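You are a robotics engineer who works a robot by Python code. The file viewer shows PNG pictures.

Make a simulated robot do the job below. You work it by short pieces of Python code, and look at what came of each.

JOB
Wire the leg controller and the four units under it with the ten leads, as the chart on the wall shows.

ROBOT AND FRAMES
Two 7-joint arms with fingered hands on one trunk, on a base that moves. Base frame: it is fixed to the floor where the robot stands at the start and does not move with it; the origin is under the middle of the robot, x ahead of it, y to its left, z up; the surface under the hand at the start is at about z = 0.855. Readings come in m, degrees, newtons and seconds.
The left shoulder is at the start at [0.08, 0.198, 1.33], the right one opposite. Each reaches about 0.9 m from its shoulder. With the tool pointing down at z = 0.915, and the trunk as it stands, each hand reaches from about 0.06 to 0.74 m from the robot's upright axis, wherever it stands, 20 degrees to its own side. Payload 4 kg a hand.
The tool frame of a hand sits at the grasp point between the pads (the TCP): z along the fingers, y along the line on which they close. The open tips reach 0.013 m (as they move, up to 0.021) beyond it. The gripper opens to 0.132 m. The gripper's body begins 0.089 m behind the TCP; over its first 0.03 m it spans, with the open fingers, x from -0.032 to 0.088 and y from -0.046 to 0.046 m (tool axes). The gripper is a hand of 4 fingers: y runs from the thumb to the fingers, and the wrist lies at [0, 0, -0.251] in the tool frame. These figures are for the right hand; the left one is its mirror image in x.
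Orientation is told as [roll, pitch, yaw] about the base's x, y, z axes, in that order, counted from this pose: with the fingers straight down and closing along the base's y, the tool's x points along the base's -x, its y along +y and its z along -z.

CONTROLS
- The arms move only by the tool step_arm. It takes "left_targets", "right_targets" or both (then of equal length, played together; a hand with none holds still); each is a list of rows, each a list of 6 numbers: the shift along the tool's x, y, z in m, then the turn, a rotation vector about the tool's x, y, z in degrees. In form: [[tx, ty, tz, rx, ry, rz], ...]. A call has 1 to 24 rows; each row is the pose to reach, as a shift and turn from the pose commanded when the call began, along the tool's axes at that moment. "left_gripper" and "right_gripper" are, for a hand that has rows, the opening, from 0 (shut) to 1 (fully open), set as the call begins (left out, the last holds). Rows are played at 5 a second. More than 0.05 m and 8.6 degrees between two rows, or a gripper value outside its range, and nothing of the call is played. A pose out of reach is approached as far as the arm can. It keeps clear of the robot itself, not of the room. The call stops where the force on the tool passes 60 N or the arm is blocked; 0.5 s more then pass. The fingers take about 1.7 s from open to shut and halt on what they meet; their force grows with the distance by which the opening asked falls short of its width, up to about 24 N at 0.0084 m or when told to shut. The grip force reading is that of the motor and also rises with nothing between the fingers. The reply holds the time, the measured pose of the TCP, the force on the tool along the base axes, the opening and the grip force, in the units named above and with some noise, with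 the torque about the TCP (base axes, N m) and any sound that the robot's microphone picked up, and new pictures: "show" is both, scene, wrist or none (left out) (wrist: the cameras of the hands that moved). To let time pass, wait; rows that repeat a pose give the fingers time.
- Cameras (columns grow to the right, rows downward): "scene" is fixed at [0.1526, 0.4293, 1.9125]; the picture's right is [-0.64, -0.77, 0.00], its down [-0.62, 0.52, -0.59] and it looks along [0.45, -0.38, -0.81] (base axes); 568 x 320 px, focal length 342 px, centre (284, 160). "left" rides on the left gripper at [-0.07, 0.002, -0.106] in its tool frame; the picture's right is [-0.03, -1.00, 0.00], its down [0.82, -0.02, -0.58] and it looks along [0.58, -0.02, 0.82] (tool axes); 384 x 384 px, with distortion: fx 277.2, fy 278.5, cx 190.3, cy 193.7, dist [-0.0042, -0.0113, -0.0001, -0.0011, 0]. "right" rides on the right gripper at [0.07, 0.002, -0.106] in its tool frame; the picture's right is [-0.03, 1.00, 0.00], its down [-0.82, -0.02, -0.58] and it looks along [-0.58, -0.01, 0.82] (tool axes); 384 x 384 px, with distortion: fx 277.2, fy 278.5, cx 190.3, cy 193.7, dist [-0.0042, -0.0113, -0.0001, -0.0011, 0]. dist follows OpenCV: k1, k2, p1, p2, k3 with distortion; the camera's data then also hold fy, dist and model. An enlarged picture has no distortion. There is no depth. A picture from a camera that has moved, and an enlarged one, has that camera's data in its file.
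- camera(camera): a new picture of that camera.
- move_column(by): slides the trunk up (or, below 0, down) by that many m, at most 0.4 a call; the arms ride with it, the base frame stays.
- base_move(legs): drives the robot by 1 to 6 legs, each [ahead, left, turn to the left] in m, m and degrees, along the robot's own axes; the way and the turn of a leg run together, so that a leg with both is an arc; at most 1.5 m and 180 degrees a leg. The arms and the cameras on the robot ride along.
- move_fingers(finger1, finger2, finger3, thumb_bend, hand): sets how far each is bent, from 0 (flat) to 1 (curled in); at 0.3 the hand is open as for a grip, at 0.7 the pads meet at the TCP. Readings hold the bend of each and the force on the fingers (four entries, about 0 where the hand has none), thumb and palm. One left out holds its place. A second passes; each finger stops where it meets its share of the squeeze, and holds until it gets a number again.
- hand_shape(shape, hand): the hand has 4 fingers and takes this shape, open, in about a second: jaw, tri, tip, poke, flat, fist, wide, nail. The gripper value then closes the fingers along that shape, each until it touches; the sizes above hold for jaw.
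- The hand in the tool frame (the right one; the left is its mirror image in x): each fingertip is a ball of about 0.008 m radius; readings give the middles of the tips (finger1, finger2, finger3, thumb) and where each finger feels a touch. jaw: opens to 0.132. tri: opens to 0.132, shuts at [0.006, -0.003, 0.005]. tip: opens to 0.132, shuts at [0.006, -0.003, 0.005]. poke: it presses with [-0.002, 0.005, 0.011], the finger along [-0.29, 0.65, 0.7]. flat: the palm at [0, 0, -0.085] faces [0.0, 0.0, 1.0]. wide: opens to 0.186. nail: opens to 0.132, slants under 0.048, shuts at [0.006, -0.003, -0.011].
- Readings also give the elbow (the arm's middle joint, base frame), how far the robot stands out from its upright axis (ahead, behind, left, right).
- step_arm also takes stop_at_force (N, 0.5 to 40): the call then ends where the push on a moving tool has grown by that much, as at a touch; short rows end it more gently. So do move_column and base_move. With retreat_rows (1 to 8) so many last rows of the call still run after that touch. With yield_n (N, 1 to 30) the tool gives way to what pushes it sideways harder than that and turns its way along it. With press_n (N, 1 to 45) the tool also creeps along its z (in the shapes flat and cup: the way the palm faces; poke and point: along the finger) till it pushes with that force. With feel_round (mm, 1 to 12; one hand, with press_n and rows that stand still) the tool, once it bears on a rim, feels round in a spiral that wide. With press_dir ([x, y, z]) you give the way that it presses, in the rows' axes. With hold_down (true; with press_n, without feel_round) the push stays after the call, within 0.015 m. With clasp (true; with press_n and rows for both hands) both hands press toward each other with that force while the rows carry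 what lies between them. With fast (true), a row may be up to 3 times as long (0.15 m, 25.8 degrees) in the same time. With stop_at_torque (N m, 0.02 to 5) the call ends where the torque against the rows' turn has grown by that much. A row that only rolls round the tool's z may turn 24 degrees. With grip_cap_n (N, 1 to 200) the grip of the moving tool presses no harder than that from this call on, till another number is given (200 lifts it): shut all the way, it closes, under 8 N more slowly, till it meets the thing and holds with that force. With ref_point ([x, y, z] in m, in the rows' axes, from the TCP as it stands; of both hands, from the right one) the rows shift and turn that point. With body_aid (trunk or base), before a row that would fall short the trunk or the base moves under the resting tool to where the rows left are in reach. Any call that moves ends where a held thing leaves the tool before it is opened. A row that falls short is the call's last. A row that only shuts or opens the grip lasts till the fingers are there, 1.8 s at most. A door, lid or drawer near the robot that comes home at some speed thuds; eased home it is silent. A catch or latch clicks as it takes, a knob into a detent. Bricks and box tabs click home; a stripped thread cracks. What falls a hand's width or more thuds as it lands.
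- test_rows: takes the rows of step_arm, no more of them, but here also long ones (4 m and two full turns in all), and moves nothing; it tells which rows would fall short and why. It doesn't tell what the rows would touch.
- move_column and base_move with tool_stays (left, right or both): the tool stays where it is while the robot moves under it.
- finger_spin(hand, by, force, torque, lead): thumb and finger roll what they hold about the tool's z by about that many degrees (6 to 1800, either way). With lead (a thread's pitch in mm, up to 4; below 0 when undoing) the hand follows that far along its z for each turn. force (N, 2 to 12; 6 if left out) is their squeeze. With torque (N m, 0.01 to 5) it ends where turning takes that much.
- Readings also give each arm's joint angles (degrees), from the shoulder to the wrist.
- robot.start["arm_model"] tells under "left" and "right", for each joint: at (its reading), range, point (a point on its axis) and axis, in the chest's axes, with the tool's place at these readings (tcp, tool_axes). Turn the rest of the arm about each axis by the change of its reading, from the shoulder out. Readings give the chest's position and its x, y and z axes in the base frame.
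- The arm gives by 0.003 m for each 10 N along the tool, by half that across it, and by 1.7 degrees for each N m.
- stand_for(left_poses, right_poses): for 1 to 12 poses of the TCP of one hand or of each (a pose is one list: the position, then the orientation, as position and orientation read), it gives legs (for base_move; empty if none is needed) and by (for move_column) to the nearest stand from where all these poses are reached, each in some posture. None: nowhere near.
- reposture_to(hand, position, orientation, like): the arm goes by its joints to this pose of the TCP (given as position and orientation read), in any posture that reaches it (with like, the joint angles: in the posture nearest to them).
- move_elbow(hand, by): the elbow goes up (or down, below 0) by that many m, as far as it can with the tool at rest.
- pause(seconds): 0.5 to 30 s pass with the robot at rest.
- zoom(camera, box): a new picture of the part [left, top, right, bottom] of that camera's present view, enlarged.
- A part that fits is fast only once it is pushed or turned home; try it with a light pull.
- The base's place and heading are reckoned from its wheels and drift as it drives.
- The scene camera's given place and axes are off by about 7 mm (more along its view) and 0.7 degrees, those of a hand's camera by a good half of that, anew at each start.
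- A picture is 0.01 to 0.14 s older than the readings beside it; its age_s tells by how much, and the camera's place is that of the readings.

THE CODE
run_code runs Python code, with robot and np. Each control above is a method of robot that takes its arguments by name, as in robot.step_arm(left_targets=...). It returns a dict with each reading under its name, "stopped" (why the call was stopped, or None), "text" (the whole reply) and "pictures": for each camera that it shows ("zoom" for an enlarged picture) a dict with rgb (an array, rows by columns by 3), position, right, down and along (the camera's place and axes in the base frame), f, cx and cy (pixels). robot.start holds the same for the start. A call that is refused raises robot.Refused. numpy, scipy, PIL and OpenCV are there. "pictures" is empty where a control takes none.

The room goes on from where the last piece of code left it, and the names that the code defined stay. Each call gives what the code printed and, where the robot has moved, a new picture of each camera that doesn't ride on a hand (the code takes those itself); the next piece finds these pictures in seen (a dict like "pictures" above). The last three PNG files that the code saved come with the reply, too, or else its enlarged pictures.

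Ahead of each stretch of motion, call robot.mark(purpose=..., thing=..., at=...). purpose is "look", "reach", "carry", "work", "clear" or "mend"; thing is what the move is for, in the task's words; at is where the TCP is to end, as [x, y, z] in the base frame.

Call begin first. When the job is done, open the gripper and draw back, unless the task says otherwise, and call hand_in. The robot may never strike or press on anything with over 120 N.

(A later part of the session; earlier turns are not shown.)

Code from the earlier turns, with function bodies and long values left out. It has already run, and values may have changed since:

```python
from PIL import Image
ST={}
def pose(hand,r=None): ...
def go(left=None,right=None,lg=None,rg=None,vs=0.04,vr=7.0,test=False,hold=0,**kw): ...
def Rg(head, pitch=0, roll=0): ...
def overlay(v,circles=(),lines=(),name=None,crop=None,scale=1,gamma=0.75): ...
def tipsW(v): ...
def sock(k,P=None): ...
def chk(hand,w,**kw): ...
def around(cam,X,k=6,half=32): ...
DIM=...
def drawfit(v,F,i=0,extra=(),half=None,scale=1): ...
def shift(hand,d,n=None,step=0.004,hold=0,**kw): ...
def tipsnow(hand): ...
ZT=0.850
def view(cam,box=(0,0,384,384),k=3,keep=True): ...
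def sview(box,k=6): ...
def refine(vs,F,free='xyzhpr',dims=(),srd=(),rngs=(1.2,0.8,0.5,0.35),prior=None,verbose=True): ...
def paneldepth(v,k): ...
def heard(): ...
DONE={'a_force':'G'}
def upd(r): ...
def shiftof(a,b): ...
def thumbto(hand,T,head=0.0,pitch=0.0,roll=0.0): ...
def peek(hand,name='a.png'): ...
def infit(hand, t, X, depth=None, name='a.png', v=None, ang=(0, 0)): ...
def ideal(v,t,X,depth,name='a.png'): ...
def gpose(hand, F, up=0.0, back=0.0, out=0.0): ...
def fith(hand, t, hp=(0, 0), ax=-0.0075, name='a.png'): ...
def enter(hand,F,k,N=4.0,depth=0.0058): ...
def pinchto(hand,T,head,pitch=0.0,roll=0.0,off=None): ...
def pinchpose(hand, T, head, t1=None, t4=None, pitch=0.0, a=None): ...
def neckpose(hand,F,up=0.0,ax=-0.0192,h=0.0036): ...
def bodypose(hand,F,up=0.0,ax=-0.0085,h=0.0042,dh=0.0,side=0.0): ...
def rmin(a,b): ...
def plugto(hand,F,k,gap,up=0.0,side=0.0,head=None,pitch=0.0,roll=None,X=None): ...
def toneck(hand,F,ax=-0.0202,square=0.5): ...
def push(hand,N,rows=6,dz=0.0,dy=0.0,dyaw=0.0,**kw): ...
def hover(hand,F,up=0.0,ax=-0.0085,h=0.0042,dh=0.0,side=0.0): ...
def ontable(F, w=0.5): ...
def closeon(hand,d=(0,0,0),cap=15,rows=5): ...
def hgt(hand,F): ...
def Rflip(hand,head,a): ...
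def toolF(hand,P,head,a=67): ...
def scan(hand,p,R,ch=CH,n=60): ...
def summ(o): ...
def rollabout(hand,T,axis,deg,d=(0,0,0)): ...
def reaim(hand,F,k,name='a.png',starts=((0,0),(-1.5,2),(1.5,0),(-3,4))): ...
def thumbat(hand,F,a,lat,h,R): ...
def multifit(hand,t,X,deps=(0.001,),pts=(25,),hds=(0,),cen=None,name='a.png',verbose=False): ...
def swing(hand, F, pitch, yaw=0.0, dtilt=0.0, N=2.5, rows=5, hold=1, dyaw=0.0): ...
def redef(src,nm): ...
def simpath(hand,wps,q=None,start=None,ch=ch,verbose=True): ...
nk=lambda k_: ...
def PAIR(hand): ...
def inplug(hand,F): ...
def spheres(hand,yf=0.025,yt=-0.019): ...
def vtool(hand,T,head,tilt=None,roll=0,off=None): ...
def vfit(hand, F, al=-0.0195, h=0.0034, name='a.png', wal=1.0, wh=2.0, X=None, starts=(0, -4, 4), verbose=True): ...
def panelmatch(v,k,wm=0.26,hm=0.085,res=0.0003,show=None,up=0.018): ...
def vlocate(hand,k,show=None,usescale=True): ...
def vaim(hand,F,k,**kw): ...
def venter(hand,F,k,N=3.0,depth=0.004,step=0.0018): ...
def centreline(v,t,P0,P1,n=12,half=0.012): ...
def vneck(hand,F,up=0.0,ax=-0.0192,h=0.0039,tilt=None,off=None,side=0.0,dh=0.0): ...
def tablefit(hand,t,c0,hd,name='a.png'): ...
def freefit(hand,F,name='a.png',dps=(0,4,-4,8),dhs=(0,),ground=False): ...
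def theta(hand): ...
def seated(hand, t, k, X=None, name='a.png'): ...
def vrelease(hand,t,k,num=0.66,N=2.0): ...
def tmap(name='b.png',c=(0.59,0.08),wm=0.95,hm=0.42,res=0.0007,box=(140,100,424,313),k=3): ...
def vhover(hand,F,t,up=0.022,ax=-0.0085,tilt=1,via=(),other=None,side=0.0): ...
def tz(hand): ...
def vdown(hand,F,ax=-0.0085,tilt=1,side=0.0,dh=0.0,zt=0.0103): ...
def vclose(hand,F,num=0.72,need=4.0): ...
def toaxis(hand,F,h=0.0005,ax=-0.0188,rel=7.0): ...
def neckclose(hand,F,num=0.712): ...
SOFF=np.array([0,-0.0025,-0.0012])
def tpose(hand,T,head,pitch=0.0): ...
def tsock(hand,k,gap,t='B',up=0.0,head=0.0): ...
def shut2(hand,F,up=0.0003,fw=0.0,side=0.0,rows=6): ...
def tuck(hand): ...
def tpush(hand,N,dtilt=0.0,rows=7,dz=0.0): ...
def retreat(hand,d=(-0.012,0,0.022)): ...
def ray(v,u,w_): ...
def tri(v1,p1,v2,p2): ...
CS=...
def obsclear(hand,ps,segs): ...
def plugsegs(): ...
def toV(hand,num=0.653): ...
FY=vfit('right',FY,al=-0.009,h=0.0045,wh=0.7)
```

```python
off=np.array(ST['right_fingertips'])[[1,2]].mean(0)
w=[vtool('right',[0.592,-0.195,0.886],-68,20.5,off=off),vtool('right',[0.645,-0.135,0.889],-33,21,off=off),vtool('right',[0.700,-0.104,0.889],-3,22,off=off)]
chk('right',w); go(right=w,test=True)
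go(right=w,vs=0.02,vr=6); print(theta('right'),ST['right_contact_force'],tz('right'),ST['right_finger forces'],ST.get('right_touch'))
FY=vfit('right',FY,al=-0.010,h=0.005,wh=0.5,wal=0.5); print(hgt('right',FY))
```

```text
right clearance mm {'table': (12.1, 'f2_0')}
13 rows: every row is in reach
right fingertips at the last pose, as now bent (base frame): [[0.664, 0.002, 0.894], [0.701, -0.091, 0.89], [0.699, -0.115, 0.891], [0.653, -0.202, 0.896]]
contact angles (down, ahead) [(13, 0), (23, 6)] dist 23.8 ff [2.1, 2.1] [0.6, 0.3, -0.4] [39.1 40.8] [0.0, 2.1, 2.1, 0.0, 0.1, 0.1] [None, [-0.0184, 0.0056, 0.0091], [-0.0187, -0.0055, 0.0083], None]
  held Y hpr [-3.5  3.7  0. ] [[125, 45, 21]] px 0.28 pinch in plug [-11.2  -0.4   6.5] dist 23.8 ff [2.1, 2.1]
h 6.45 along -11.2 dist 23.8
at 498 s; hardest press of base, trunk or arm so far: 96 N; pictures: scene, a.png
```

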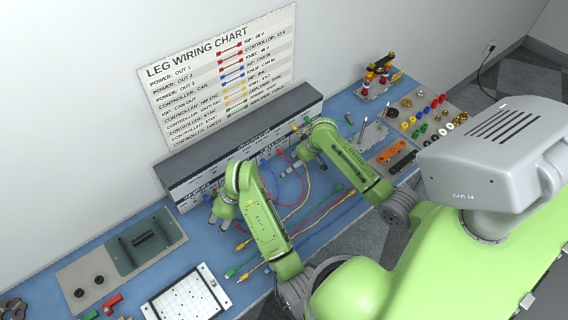

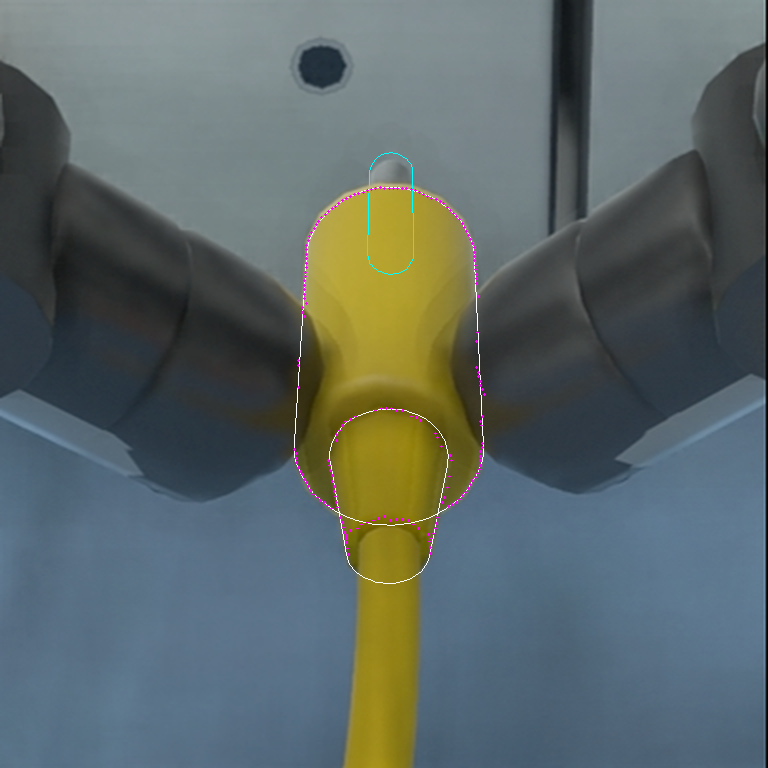

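```python
BODY=dict(al=-0.0092,h=0.0047,wh=3.0,wal=2.0)
FY=vaim('right',FY,'k_enc',**BODY); XK=FY['X']; print(XK-sock('k_enc'))
```

```text
k_enc match [1.96 1.31] scale -0.48% roll -0.00 cc 0.86 area 64 | seen ([1.73, 0.8], np.float64(4.7), np.float64(4.6)) -> off map (x,y,z) [ 0.96 -1.74 -1.21]
  held Y hpr [-3.5  3.4  0. ] [[132, 45, 21]] px 0.31 pinch in plug [-10.8  -0.3   6.1] dist 23.8 ff [2.1, 2.1]
  tip rel (in,left,up) [-36.87  -4.93   6.88]
[ 0.001  -0.0017 -0.0012]
at 498 s; hardest press of base, trunk or arm so far: 96 N; pictures: a.png
```

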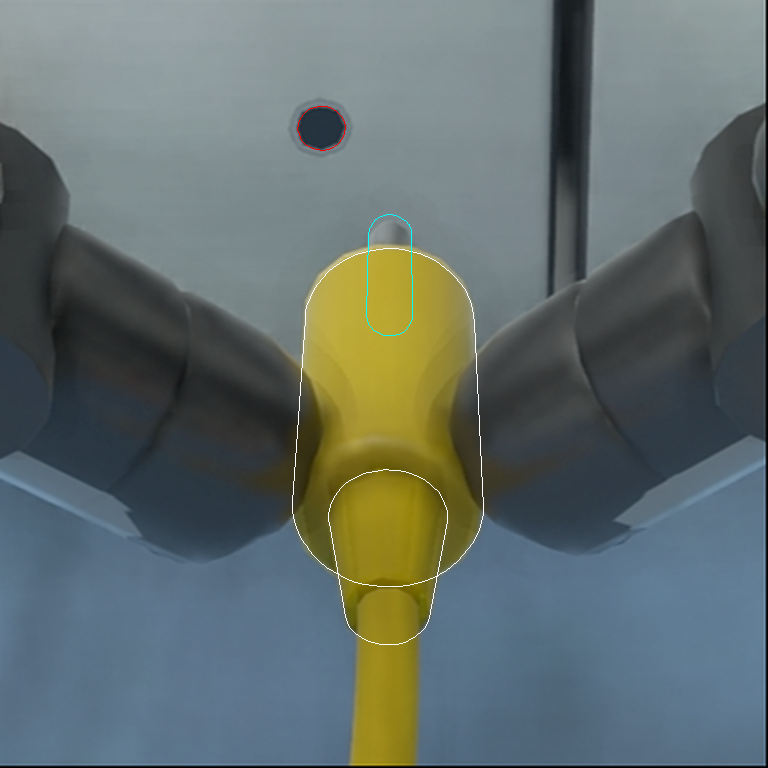

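```python
w=[plugto('right',FY,'k_enc',0.012,up=0.001,pitch=3,X=XK),plugto('right',FY,'k_enc',0.0035,pitch=3,X=XK)]; chk('right',w)
segs={k:v_ for k,v_ in plugsegs().items() if k[:4] in('c_sy','k_48','a_sy','k_ca')}; segs['cable']=(CS+SOFF,0.002); print(obsclear('right',w,segs))
go(right=w,vs=0.010,vr=3,hold=1); print(theta('right'),ST['right_contact_force'],ST['right_finger forces'],ST['right_orientation'])
FY=vaim('right',FY,'k_enc',**BODY)
```

```text
right clearance mm {'table': (24.3, 'f2_0')}
{'c_sync': (32.4, 'f3_2'), 'c_sync_n': (20.4, 'f3_2'), 'a_sync': (38.3, 'f3_1'), 'a_sync_n': (34.9, 'f3_1'), 'k_48': (14.5, 'f2_0'), 'k_48_n': (7.0, 'f2_0'), 'k_canin': (46.0, 'f1_0'), 'k_canin_n': (35.4, 'f1_0'), 'cable': (6.4, 'f3_2')}
contact angles (down, ahead) [(10, -10), (26, -5)] dist 23.8 ff [2.1, 2.1] [-0.5, 0.3, 0.6] [0.0, 2.1, 2.1, 0.0, 0.0, 0.0] [-0.2, -21.7, 0.3]
  k_enc match [2.12 2.2 ] scale -0.03% roll -0.03 cc 0.81 area 59 | seen ([1.89, 1.68], np.float64(4.9), np.float64(4.4)) -> off map (x,y,z) [ 0.04 -1.89 -1.7 ]
  held Y hpr [-0.7  2.3  0. ] [[125, 46, 20]] px 0.33 pinch in plug [-9.4 -0.3  5. ] dist 23.8 ff [2.1, 2.1]
  tip rel (in,left,up) [-5.11 -0.5   0.22]
at 499 s; hardest press of base, trunk or arm so far: 96 N; pictures: scene, a.png
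```

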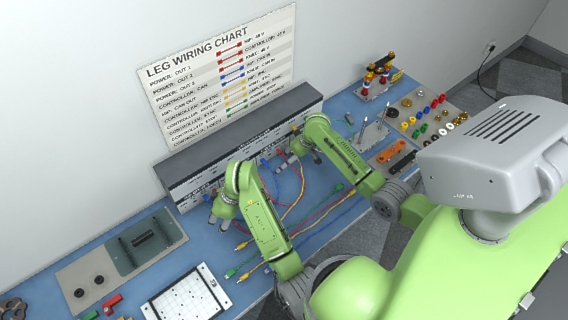

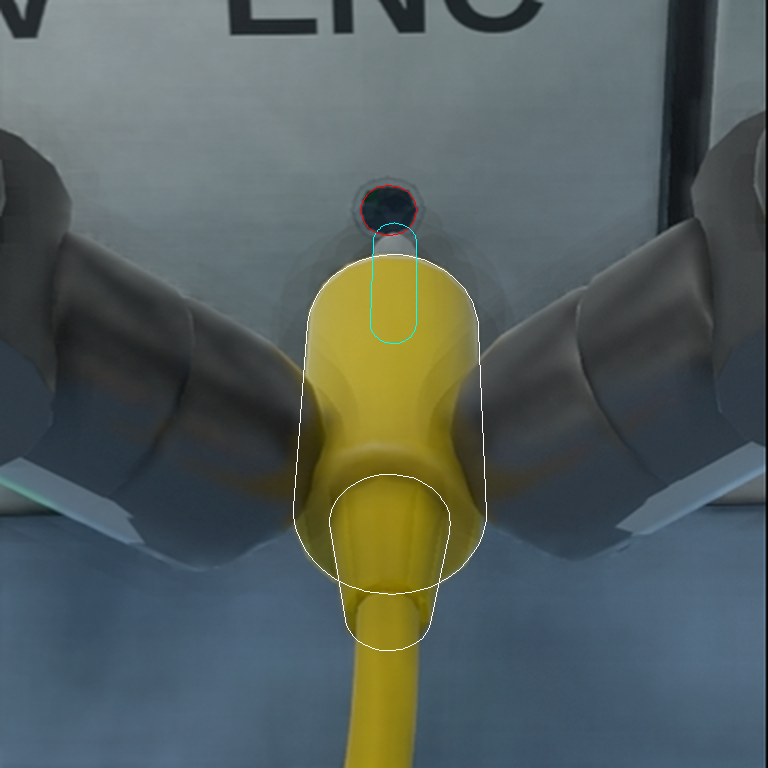

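```python
FY['e']=np.array([-0.0046,-0.0005,-0.0001])
FY=venter('right',FY,'k_enc',N=2.0,depth=0.0035,**BODY)
```

```text
enter: moved [7.9 1.4 2. ] F [-2.2, -0.2, -0.5] ff [0.0, 2.1, 2.1, 0.0, 0.0, 0.0] []  of 5 [None, [-0.0178, 0.0058, 0.0094], [-0.018, -0.0065, 0.0086], None]
   contact angles (down, ahead) [(16, -6), (30, 0)] dist 23.8 ff [2.1, 2.1]
  k_enc match [1.9  0.94] scale +0.24% roll -0.03 cc 0.87 area 59 -> off map (x,y,z) [-0.4  -1.77 -0.39]
  held Y hpr [-2.   3.8  0. ] [[125, 48, 19]] px 0.35 pinch in plug [-9.1 -0.4  5.6] dist 23.8 ff [2.1, 2.1]
  tip rel (in,left,up) [3.02 0.09 1.3 ]
at 501 s; hardest press of base, trunk or arm so far: 96 N; pictures: scene, a.png
```

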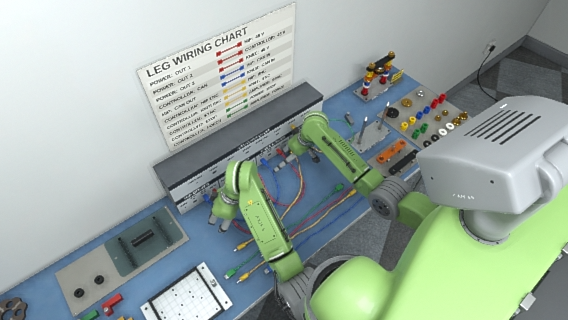

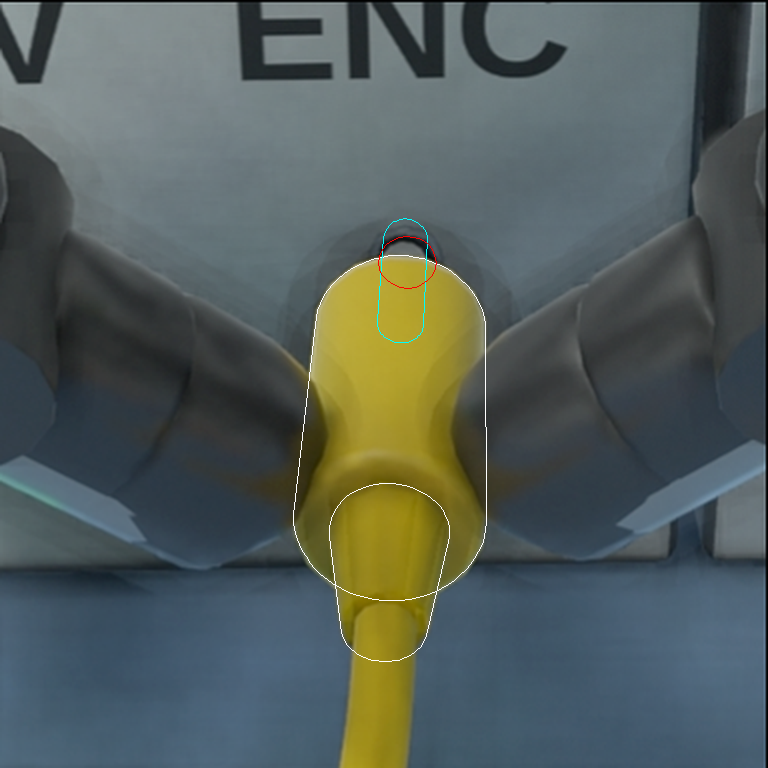

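```python
p,R=pose('right'); rows=[np.r_[R.T@np.array([x,-0.0007,-0.0009]),0,0,0].tolist() for x in (0.0,0.0015,0.003,0.0045,0.006)]
upd(robot.step_arm(right_targets=rows,stop_at_force=2.0)); print('moved',((pose('right')[0]-p)*1000).round(1),ST['right_contact_force'],ST['right_finger forces'],ST['stopped'],theta('right'),ST.get('right_touch'))
FY=vaim('right',FY,'k_enc',**BODY)
```

```text
moved [ 5.2 -0.7 -1.8] [-1.6, -0.5, 0.6] [0.0, 0.8, 0.7, 0.0, 0.0, 0.0] stopped in row 5 (right hand): the force on the tool changed by as much as was asked; the commanded pose now lies on the row's line, as far along as the tool got contact angles (down, ahead) [(53, 5), (43, 5)] dist 19.6 ff [0.8, 0.7] [None, [-0.0186, 0.0052, 0.0112], [-0.0183, -0.005, 0.011], None]
  k_enc match [1.55 1.9 ] scale +0.02% roll -0.00 cc 0.79 area 58 -> off map (x,y,z) [-0.03 -1.42 -1.54]
  held Y hpr [-4.3 -3.8  0. ] [[40, 25, 13]] px 0.50 pinch in plug [-5.7  0.7  4.8] dist 19.6 ff [0.8, 0.7]
  tip rel (in,left,up) [ 3.24 -3.37 -2.36]
at 503 s; hardest press of base, trunk or arm so far: 96 N; pictures: scene, a.png
```

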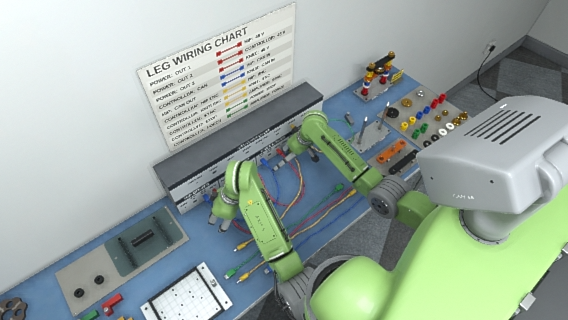

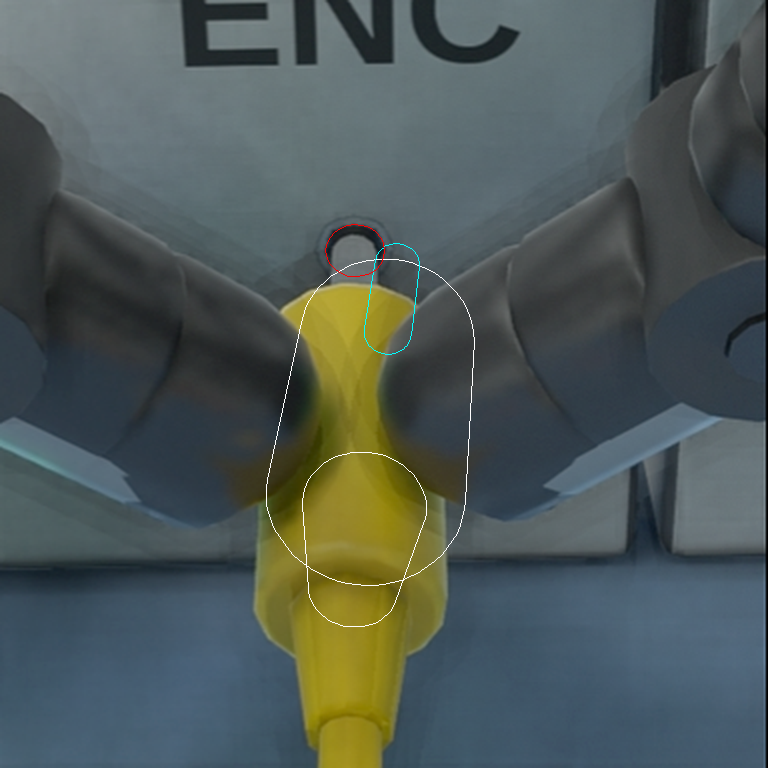

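```python
X=FY['X']; best=[]
v=around('right',X+[-0.028,0,-0.006],k=4,half=56)
for pt in (8,14,20,26):
  for dep in (0.0,0.002,0.004):
    G_=Rg(-1,pt); c=X+[dep,0,0]-G_[:,0]*0.027
    try:
        Fa=refine([v],dict(t='Y',c=c,ang=np.array([-1.,pt,0])),free='xyzhp',rngs=(2.5,1.5,1.0,0.7,0.5,0.35),verbose=False)
        e=(Fa['c']+Fa['G']@[0.027,0,0]-X)*1000; best.append((np.dot(Fa['n'][0],[1,1.5,2])/(0.7+Fa['rms']),Fa,e))
    except Exception as e_: pass
best.sort(key=lambda a:-a[0])
for sc,Fa,e in best[:6]: print(round(sc),Fa['ang'].round(1),Fa['n'],round(Fa['rms'],2),e.round(1),inplug('right',Fa).tolist())
Fa=best[0][1]; Fa['v']=v; Image.fromarray(drawfit(v,Fa,0,extra=[(q,0.008,'red') for q in tipsW(v)[[1,2]]],scale=2)).save('a.png')
v=view('right',(0,0,384,384),k=3,keep=False); overlay(v,name='b.png')
sv=sview((262,120,356,173),k=6); Image.fromarray(sv['rgb']).resize((1136,640),Image.LANCZOS).save('c.png')
```

```text
211 [-1.  13.6  0. ] [[107, 44, 18]] 0.29 [ 2.2 -0.1  1.2] [[-2.6, 9.1, 11.3], [-2.4, -10.5, 10.0]]
209 [-1.  13.6  0. ] [[105, 44, 18]] 0.29 [ 2.3 -0.1  1.2] [[-2.6, 9.1, 11.3], [-2.4, -10.5, 10.0]]
209 [-1.  13.6  0. ] [[107, 44, 18]] 0.3 [ 2.2 -0.1  1.2] [[-2.6, 9.1, 11.3], [-2.4, -10.5, 10.0]]
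209 [-1.  13.6  0. ] [[106, 44, 19]] 0.31 [ 2.3 -0.1  1.2] [[-2.6, 9.1, 11.3], [-2.4, -10.5, 10.0]]
207 [-1.  13.6  0. ] [[105, 44, 18]] 0.3 [ 2.2 -0.1  1.2] [[-2.6, 9.1, 11.3], [-2.4, -10.5, 10.0]]
206 [-1.  13.6  0. ] [[104, 44, 19]] 0.31 [ 2.3 -0.1  1.2] [[-2.6, 9.1, 11.3], [-2.4, -10.5, 10.0]]
at 503 s; hardest press of base, trunk or arm so far: 96 N; pictures: a.png, b.png, c.png
```

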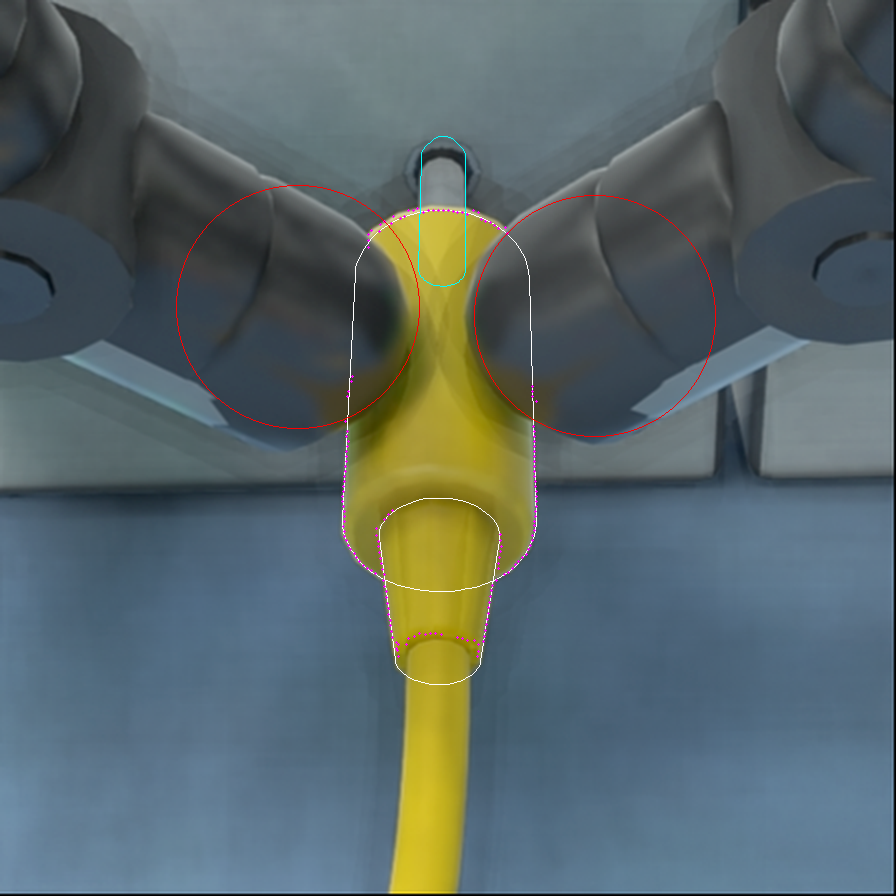

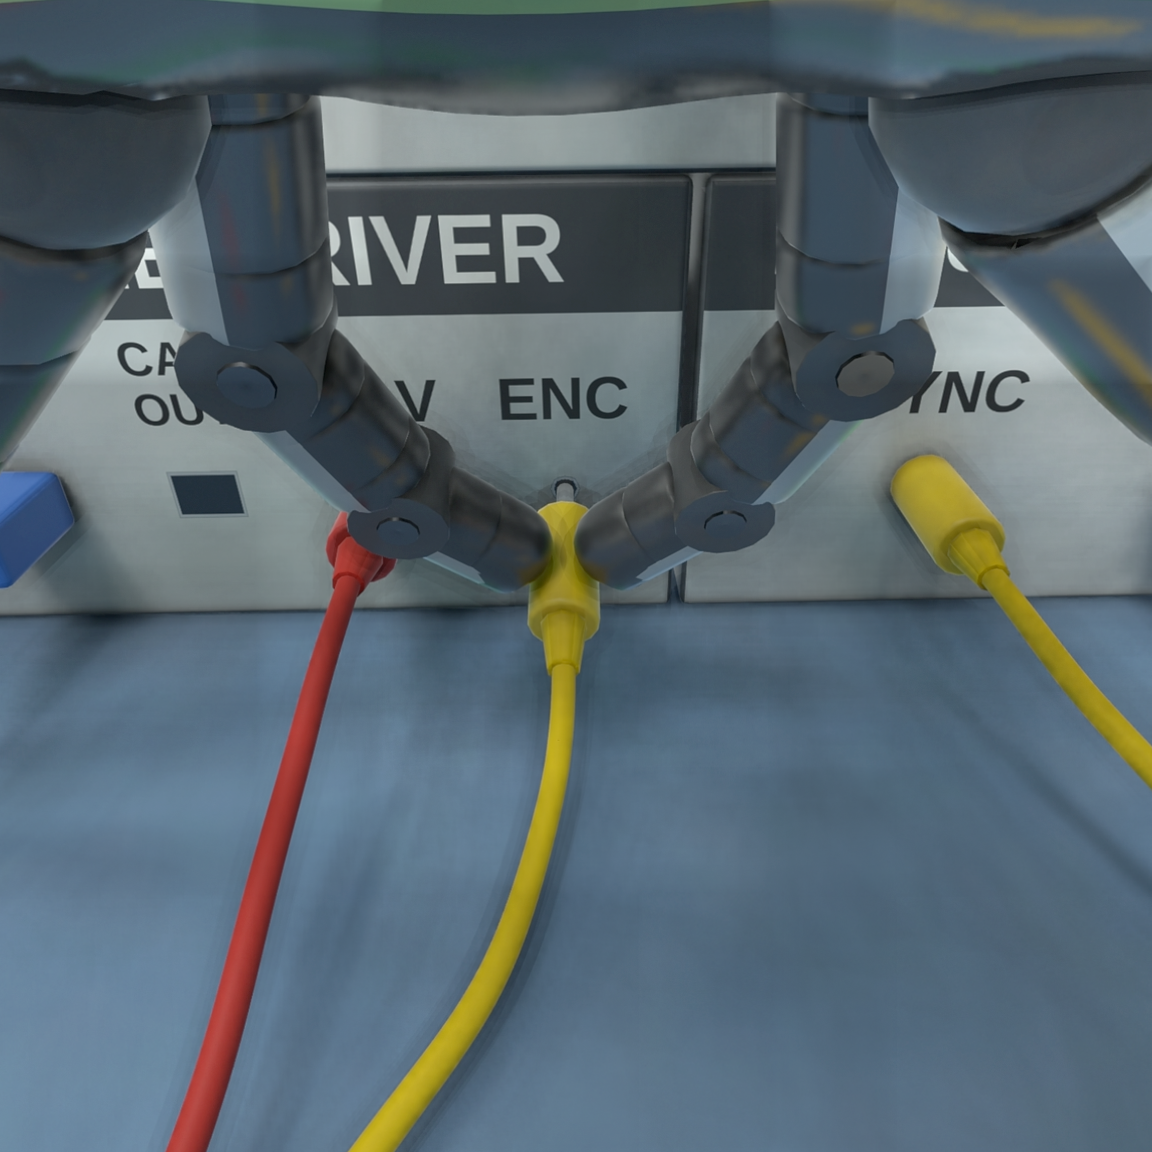

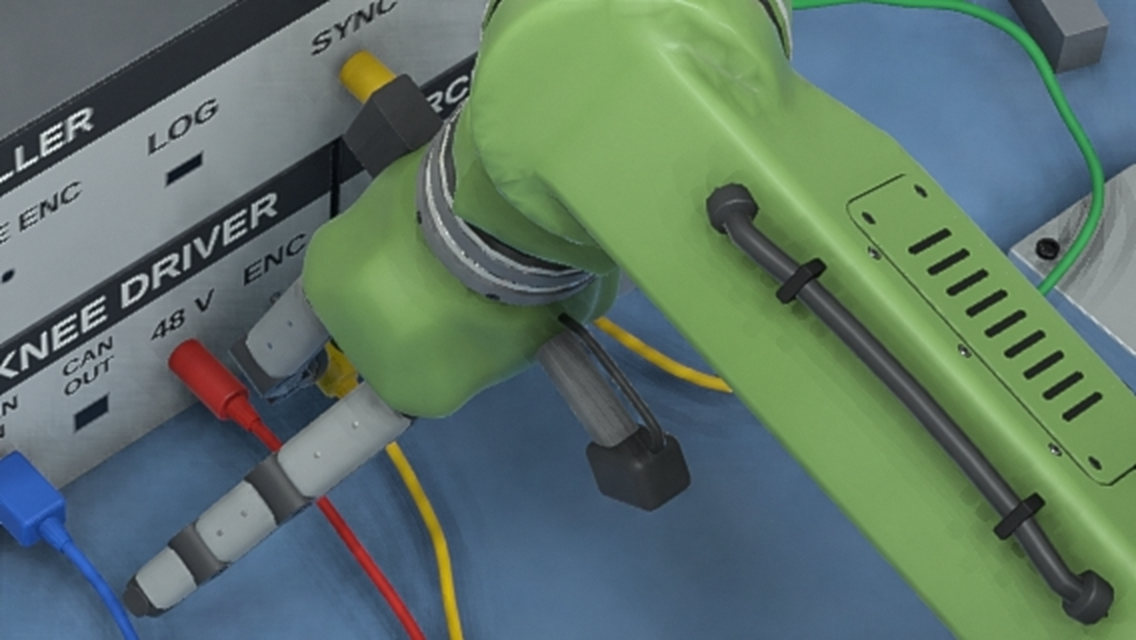

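```python
robot.mark(purpose='mend',thing='yellow plug in the mouth of KNEE ENC, new grip at the neck',at=(pose('right')[0]+[-0.014,0,-0.014]).tolist())
upd(robot.move_fingers(finger2=0.668,finger3=0.668,hand='right')); print(ST['right_fingertips'],ST['right_finger forces'],ST.get('right_touch'),heard())
def leanfit(hand,X,pts=(8,14,20,26),t='Y',hd=-1.0):
    best=[]; L=0.013+DIM[t]['tl']; v=around(hand,X+[-0.028,0,-0.008],k=4,half=56)
    for pt in pts:
      for dep in (0.0,0.003):
        c=X+[dep,0,0]-Rg(hd,pt)[:,0]*L
        try:
            Fa=refine([v],dict(t=t,c=c,ang=np.array([hd,pt,0])),free='xyzhp',rngs=(2.5,1.5,1.0,0.7,0.5,0.35),verbose=False)
            best.append((np.dot(Fa['n'][0],[1,1.5,2])/(0.7+Fa['rms']),Fa,(Fa['c']+Fa['G']@[L,0,0]-X)*1000))
        except Exception as e_: pass
    best.sort(key=lambda a:-a[0])
    for sc,Fa,e in best[:2]: print(round(sc),Fa['ang'].round(1),Fa['n'],round(Fa['rms'],2),'tip',e.round(1),inplug(hand,Fa).tolist())
    Fa=best[0][1]; Fa['v']=v; Fa['X']=X; Image.fromarray(drawfit(v,Fa,0,extra=[(q,0.008,'red') for q in tipsW(v)[[1,2]]],scale=2)).save('a.png'); return Fa
X,_=vlocate('right','k_enc'); FY=leanfit('right',X)
```

```text
[[0.0178, 0.103, -0.0128], [-0.0179, 0.0154, 0.0057], [-0.0177, -0.0132, 0.0061], [0.0193, -0.1007, -0.014]] [0.0, 0.0, 0.2, 0.0, 0.0, 0.0] None []
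  k_enc match [1.62 1.92] scale +0.43% roll -0.03 cc 0.81 area 59 -> off map (x,y,z) [-0.67 -1.5  -1.23]
277 [-1.5 10.7  0. ] [[159, 43, 14]] 0.21 tip [ 2.9 -0.   1.5] [[-3.9, 14.4, 8.4], [-3.2, -14.2, 7.9]]
275 [-1.5 10.6  0. ] [[158, 42, 17]] 0.23 tip [ 2.9 -0.   1.4] [[-3.8, 14.4, 8.4], [-3.2, -14.2, 7.9]]
at 504 s; hardest press of base, trunk or arm so far: 96 N; pictures: scene, a.png
```

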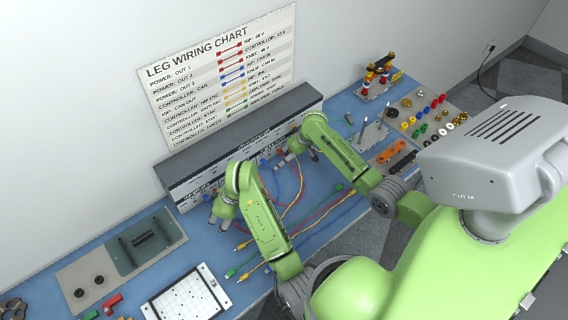

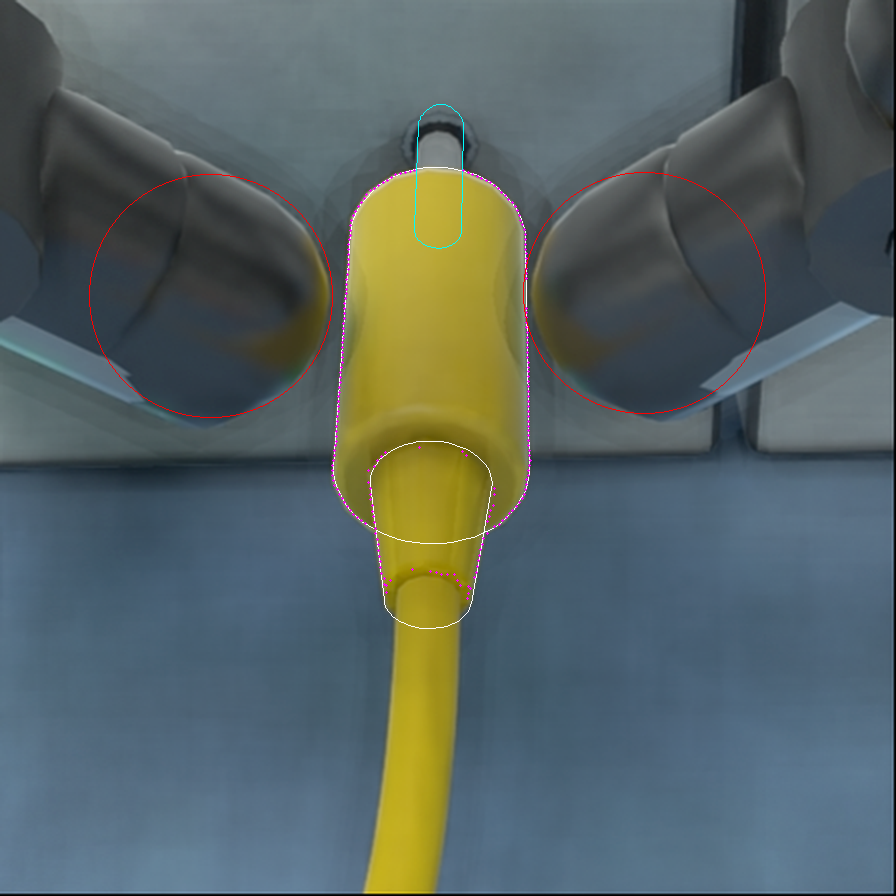

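```python
w=[vneck('right',FY,ax=-0.015,h=0.006,tilt=22.5),vneck('right',FY,ax=-0.0190,h=0.0003,tilt=23)]; chk('right',w); print(obsclear('right',w,segs))
go(right=w,vs=0.005,vr=3,hold=1); print(ST['right_contact_force'],ST.get('right_touch'),((tipsnow('right')[:,2]-ZT)*1000).round(1),ST['right_finger forces'])
X,_=vlocate('right','k_enc'); FY=leanfit('right',X,pts=(8,12,16))
```

```text
right clearance mm {'panel': (25.2, 'f2_0'), 'table': (14.3, 'f3_0')}
{'c_sync': (33.9, 'f3_2'), 'c_sync_n': (22.5, 'f3_2'), 'a_sync': (35.5, 'f3_1'), 'a_sync_n': (30.5, 'f3_1'), 'k_48': (9.1, 'f2_0'), 'k_48_n': (-0.4, 'f2_0'), 'k_canin': (39.9, 'f1_0'), 'k_canin_n': (29.1, 'f1_0'), 'cable': (9.1, 'f3_2')}
[1.0, 0.1, 0.1] None [27.8 25.1 24.1 28.3] [0.0, 0.0, 0.1, 0.0, 0.1, 0.1]
  k_enc match [ 1.72 -0.04] scale -0.42% roll 0.05 cc 0.94 area 54 -> off map (x,y,z) [ 0.71 -1.6   0.11]
313 [-1.2  9.9  0. ] [[165, 59, 20]] 0.24 tip [2.9 0.1 1.3] [[-19.5, 13.6, 1.4], [-18.9, -14.4, 0.3]]
312 [-1.2  9.9  0. ] [[165, 59, 20]] 0.24 tip [2.9 0.1 1.3] [[-19.5, 13.6, 1.4], [-18.9, -14.4, 0.3]]
at 505 s; hardest press of base, trunk or arm so far: 96 N; pictures: scene, a.png
```

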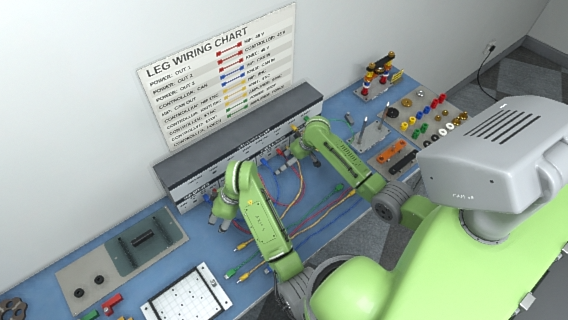

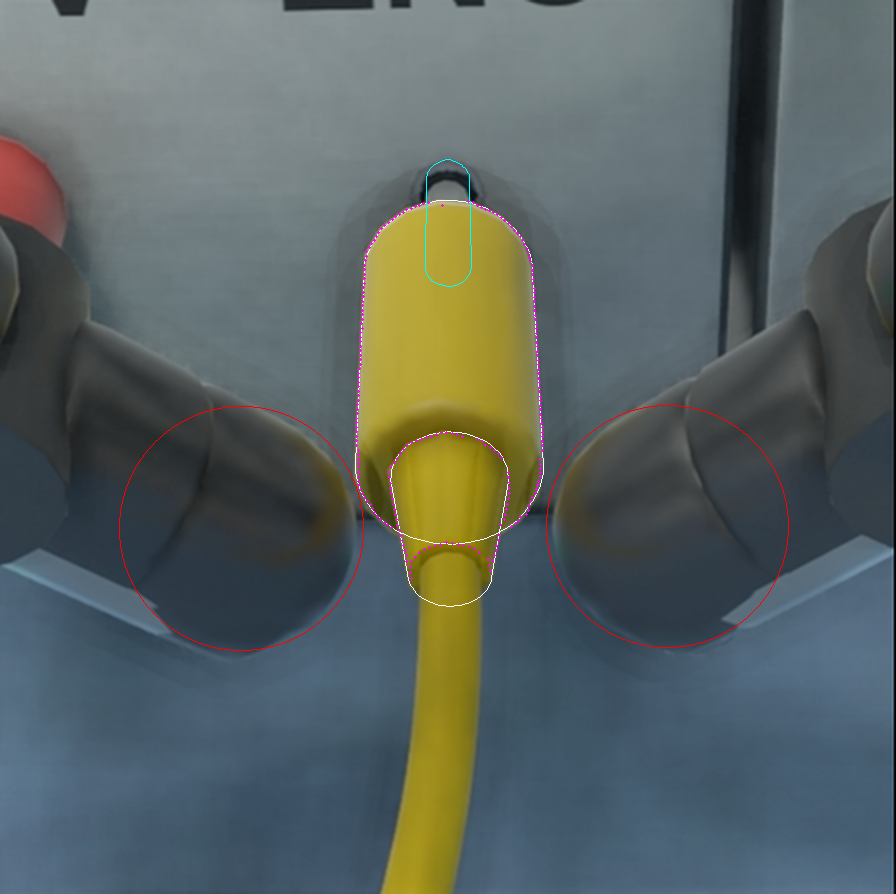

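```python
FY=neckclose('right',FY)
```

```text
contact angles (down, ahead) [(-3, 23), (-23, 21)] dist 18.3 ff [7.0, 6.6] [[-0.0184, 0.0088, 0.0057], [-0.0183, -0.0095, 0.0065]] [-0.4, 0.3, -0.3]
  held Y hpr [ 0.1 10.1  0. ] [[124, 31, 15]] px 0.23 pinch in plug [-18.4  -0.7  -0. ] dist 18.3 ff [7.0, 6.6]
at 506 s; hardest press of base, trunk or arm so far: 96 N; pictures: scene, a.png
```

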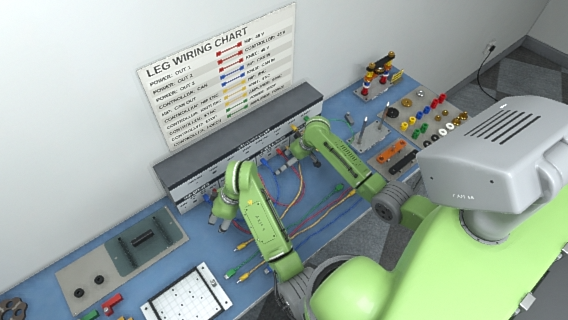

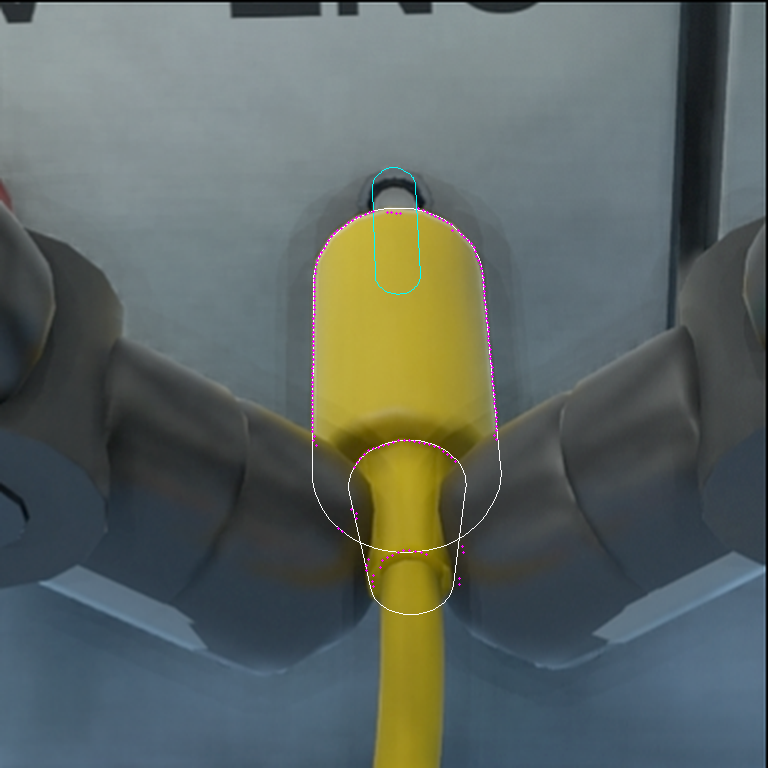

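```python
robot.mark(purpose='work',thing='yellow plug into KNEE ENC',at=(pose('right')[0]+[0.011,0,0.008]).tolist())
swing('right',FY,0.5,yaw=-0.2,N=3.0,rows=4); print(theta('right'),ST['right_orientation'])
NECK=dict(al=-0.0188,h=0.0,wh=0.5)
FY=vaim('right',FY,'k_enc',**NECK)
```

```text
{'table': (17.4, 'f3_0')}
swing: off plan [ 0.3  1.  -2. ] F [-2.8, 0.3, 0.5] ff [0.0, 7.5, 7.5, 0.1, 0.1, 0.0] [] None [[0.0178, 0.103, -0.0128], [-0.0184, 0.0088, 0.0057], [-0.0181, -0.0097, 0.0054], [0.0193, -0.1007, -0.014]]
contact angles (down, ahead) [(-8, 27), (11, 24)] dist 18.5 ff [7.5, 7.5] [-0.1, -22.7, -1.1]
  k_enc match [1.01 1.57] scale -0.04% roll 0.00 cc 0.83 area 56 -> off map (x,y,z) [ 0.06 -0.88 -1.25]
  held Y hpr [-0.8  0.6  0. ] [[122, 30, 16]] px 0.20 pinch in plug [-18.9  -0.9   0.2] dist 18.5 ff [7.5, 7.5]
  tip rel (in,left,up) [3.74 0.14 1.08]
at 507 s; hardest press of base, trunk or arm so far: 96 N; pictures: scene, a.png
```

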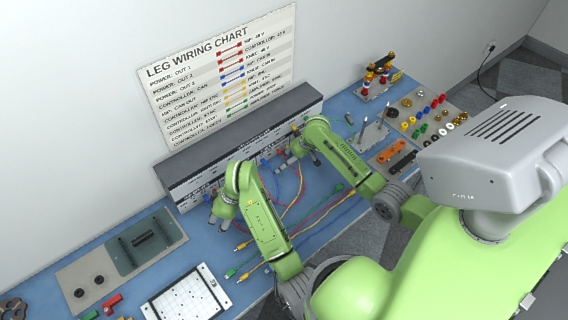

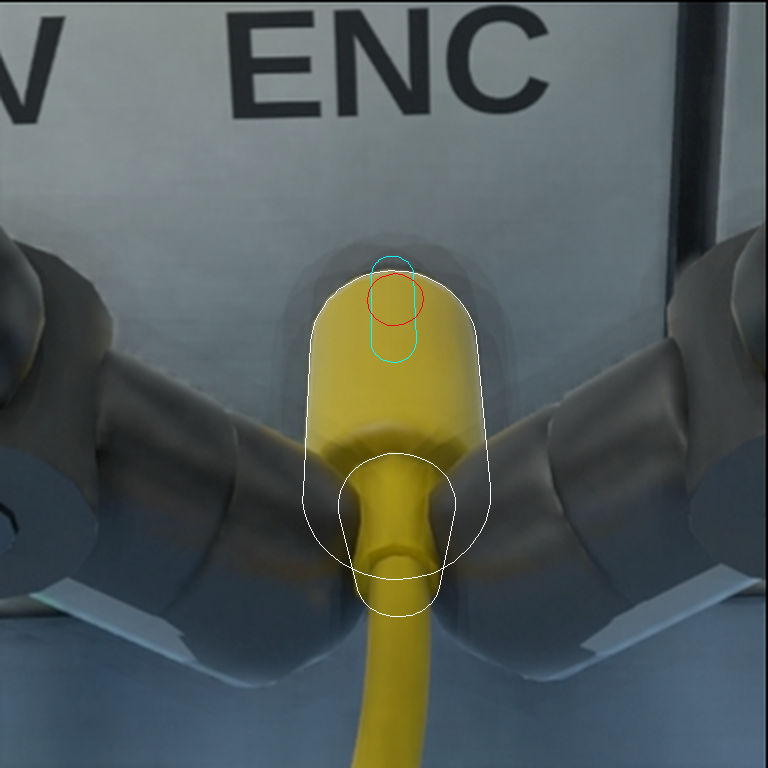

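```python
sn=push('right',12,rows=8,dz=0.0003); print(theta('right'),ST['right_orientation'])
FY=vaim('right',FY,'k_enc',**NECK)
```

```text
push: moved [ 6.9 -1.7 -1.3] F [-9.3, -0.4, -0.3] mean [-6.21, 0.03, -0.57] ff [0.0, 9.8, 9.5, 0.1, 0.1, 0.0] [] None [None, [-0.0205, 0.0052, 0.0067], [-0.0211, -0.0047, 0.0063], None]
  tips to panel mm [74.  35.3 36.1 79.9] [[0.0178, 0.103, -0.0128], [-0.0184, 0.0088, 0.0057], [-0.0181, -0.0097, 0.0054], [0.0193, -0.1007, -0.014]]
contact angles (down, ahead) [(16, 30), (10, 31)] dist 18.5 ff [9.8, 9.5] [-0.1, -22.5, -1.1]
  k_enc match [2.49 2.51] scale -0.36% roll 0.22 cc 0.82 area 54 -> off map (x,y,z) [ 0.58 -2.37 -2.43]
  held Y hpr [-0.8  0.5  0. ] [[121, 31, 14]] px 0.23 pinch in plug [-18.3  -0.9   0.1] dist 18.5 ff [9.8, 9.5]
  tip rel (in,left,up) [9.48 0.02 1.05]
at 509 s; hardest press of base, trunk or arm so far: 96 N; pictures: scene, a.png
```

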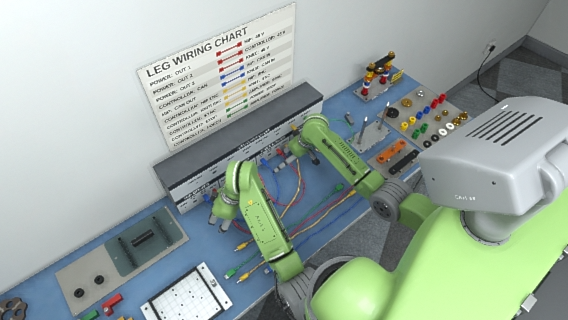

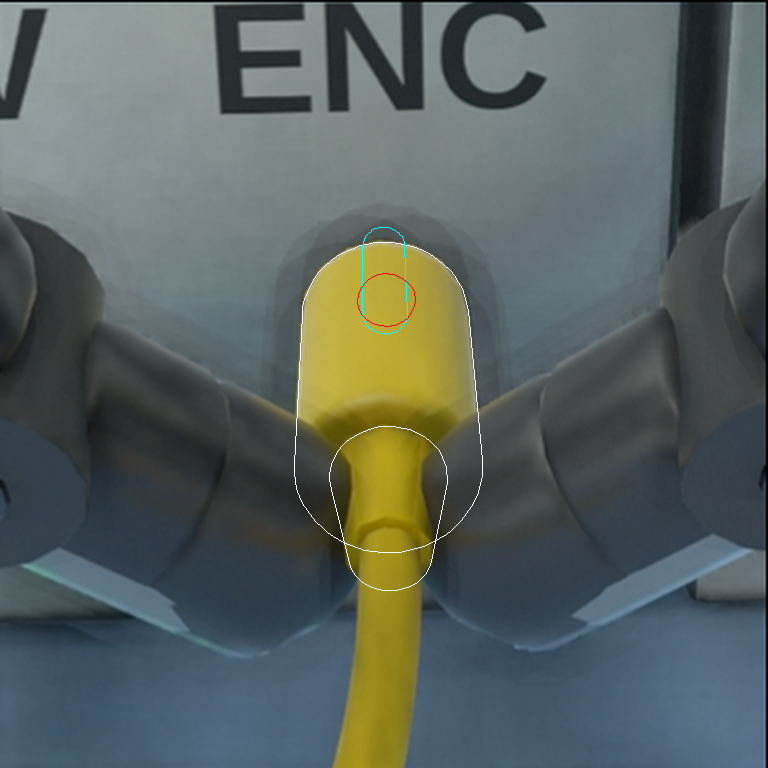

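```python
sn=push('right',17,rows=9,dz=0.0005); print(theta('right'),ST['right_orientation'])
FY=vaim('right',FY,'k_enc',**NECK)
```

```text
push: moved [4.5 1.6 1.8] F [-17.4, 1.0, -1.7] mean [-11.51, 0.23, -1.26] ff [0.1, 14.2, 11.8, 0.1, 0.0, 0.0] ['heard: snap'] None [None, [-0.0222, 0.0058, 0.0043], [-0.0208, -0.0044, 0.0053], None]
  tips to panel mm [68.9 30.7 31.7 74.5] [[0.0178, 0.103, -0.0128], [-0.0183, 0.0089, 0.0045], [-0.0179, -0.0086, 0.0036], [0.0193, -0.1007, -0.014]]
contact angles (down, ahead) [(-4, 52), (22, 35)] dist 17.5 ff [14.2, 11.8] [-0.1, -22.3, -1.0]
  k_enc match [1.17 1.64] scale -0.14% roll 0.06 cc 0.80 area 55 -> off map (x,y,z) [ 0.21 -1.04 -1.4 ]
  held Y hpr [-0.2 -1.   0. ] [[114, 26, 15]] px 0.23 pinch in plug [-18.2  -0.3   0.3] dist 17.5 ff [14.2, 11.8]
  tip rel (in,left,up) [14.33  0.21  0.46]
at 511 s; hardest press of base, trunk or arm so far: 96 N; pictures: scene, a.png
```

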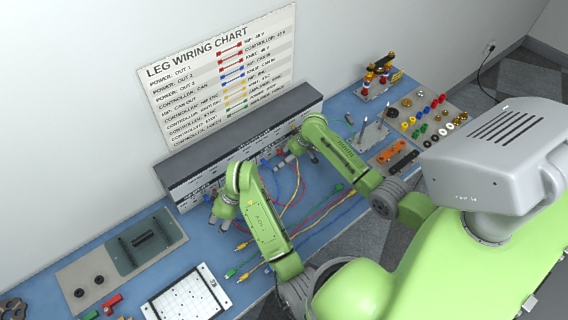

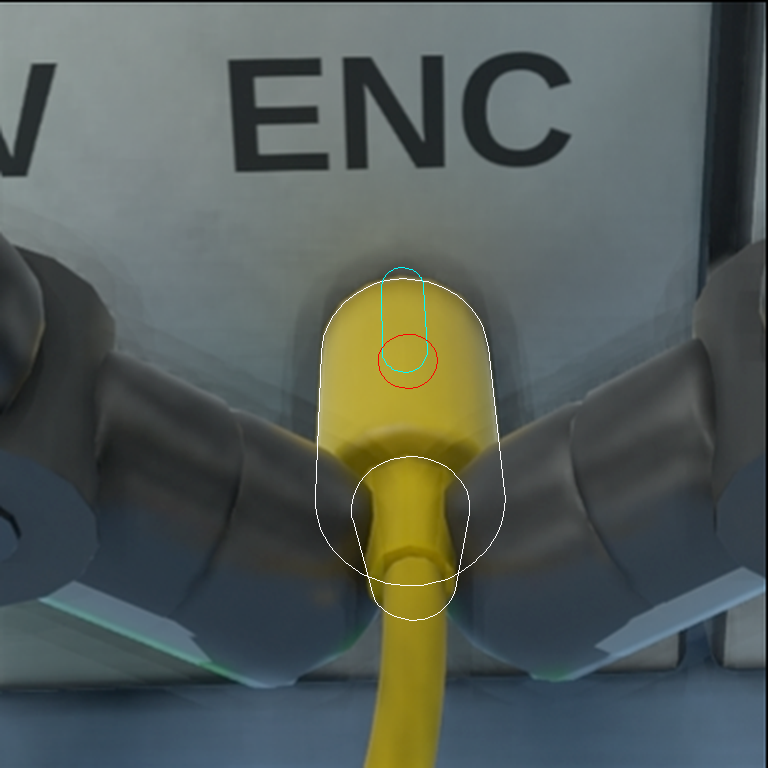

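```python
Fs=vrelease('right','Y','k_enc',num=0.668,N=2.0)
if Fs['e'][0]>0.0128: DONE['k_enc']='Y'
s=tmap('b.png')
```

```text
pull: moved mm [-3.9 -1.5  1. ] F [4.9, -0.7, -0.5] mean [0.35, 0.06, -1.1] [] None
[[-0.0178, 0.015, 0.005], [-0.0185, -0.0158, 0.0049]] [0.6, 0.1, -0.9] None
  k_enc match [1.68 1.53] scale -0.11% roll 0.00 cc 0.83 area 58 -> off map (x,y,z) [ 0.18 -1.55 -1.26]
  k_enc: in by 15.8 of 14.0 mm [[173, 56, 19]] px 0.57
at 514 s; hardest press of base, trunk or arm so far: 96 N; pictures: scene, a.png, b.png
```

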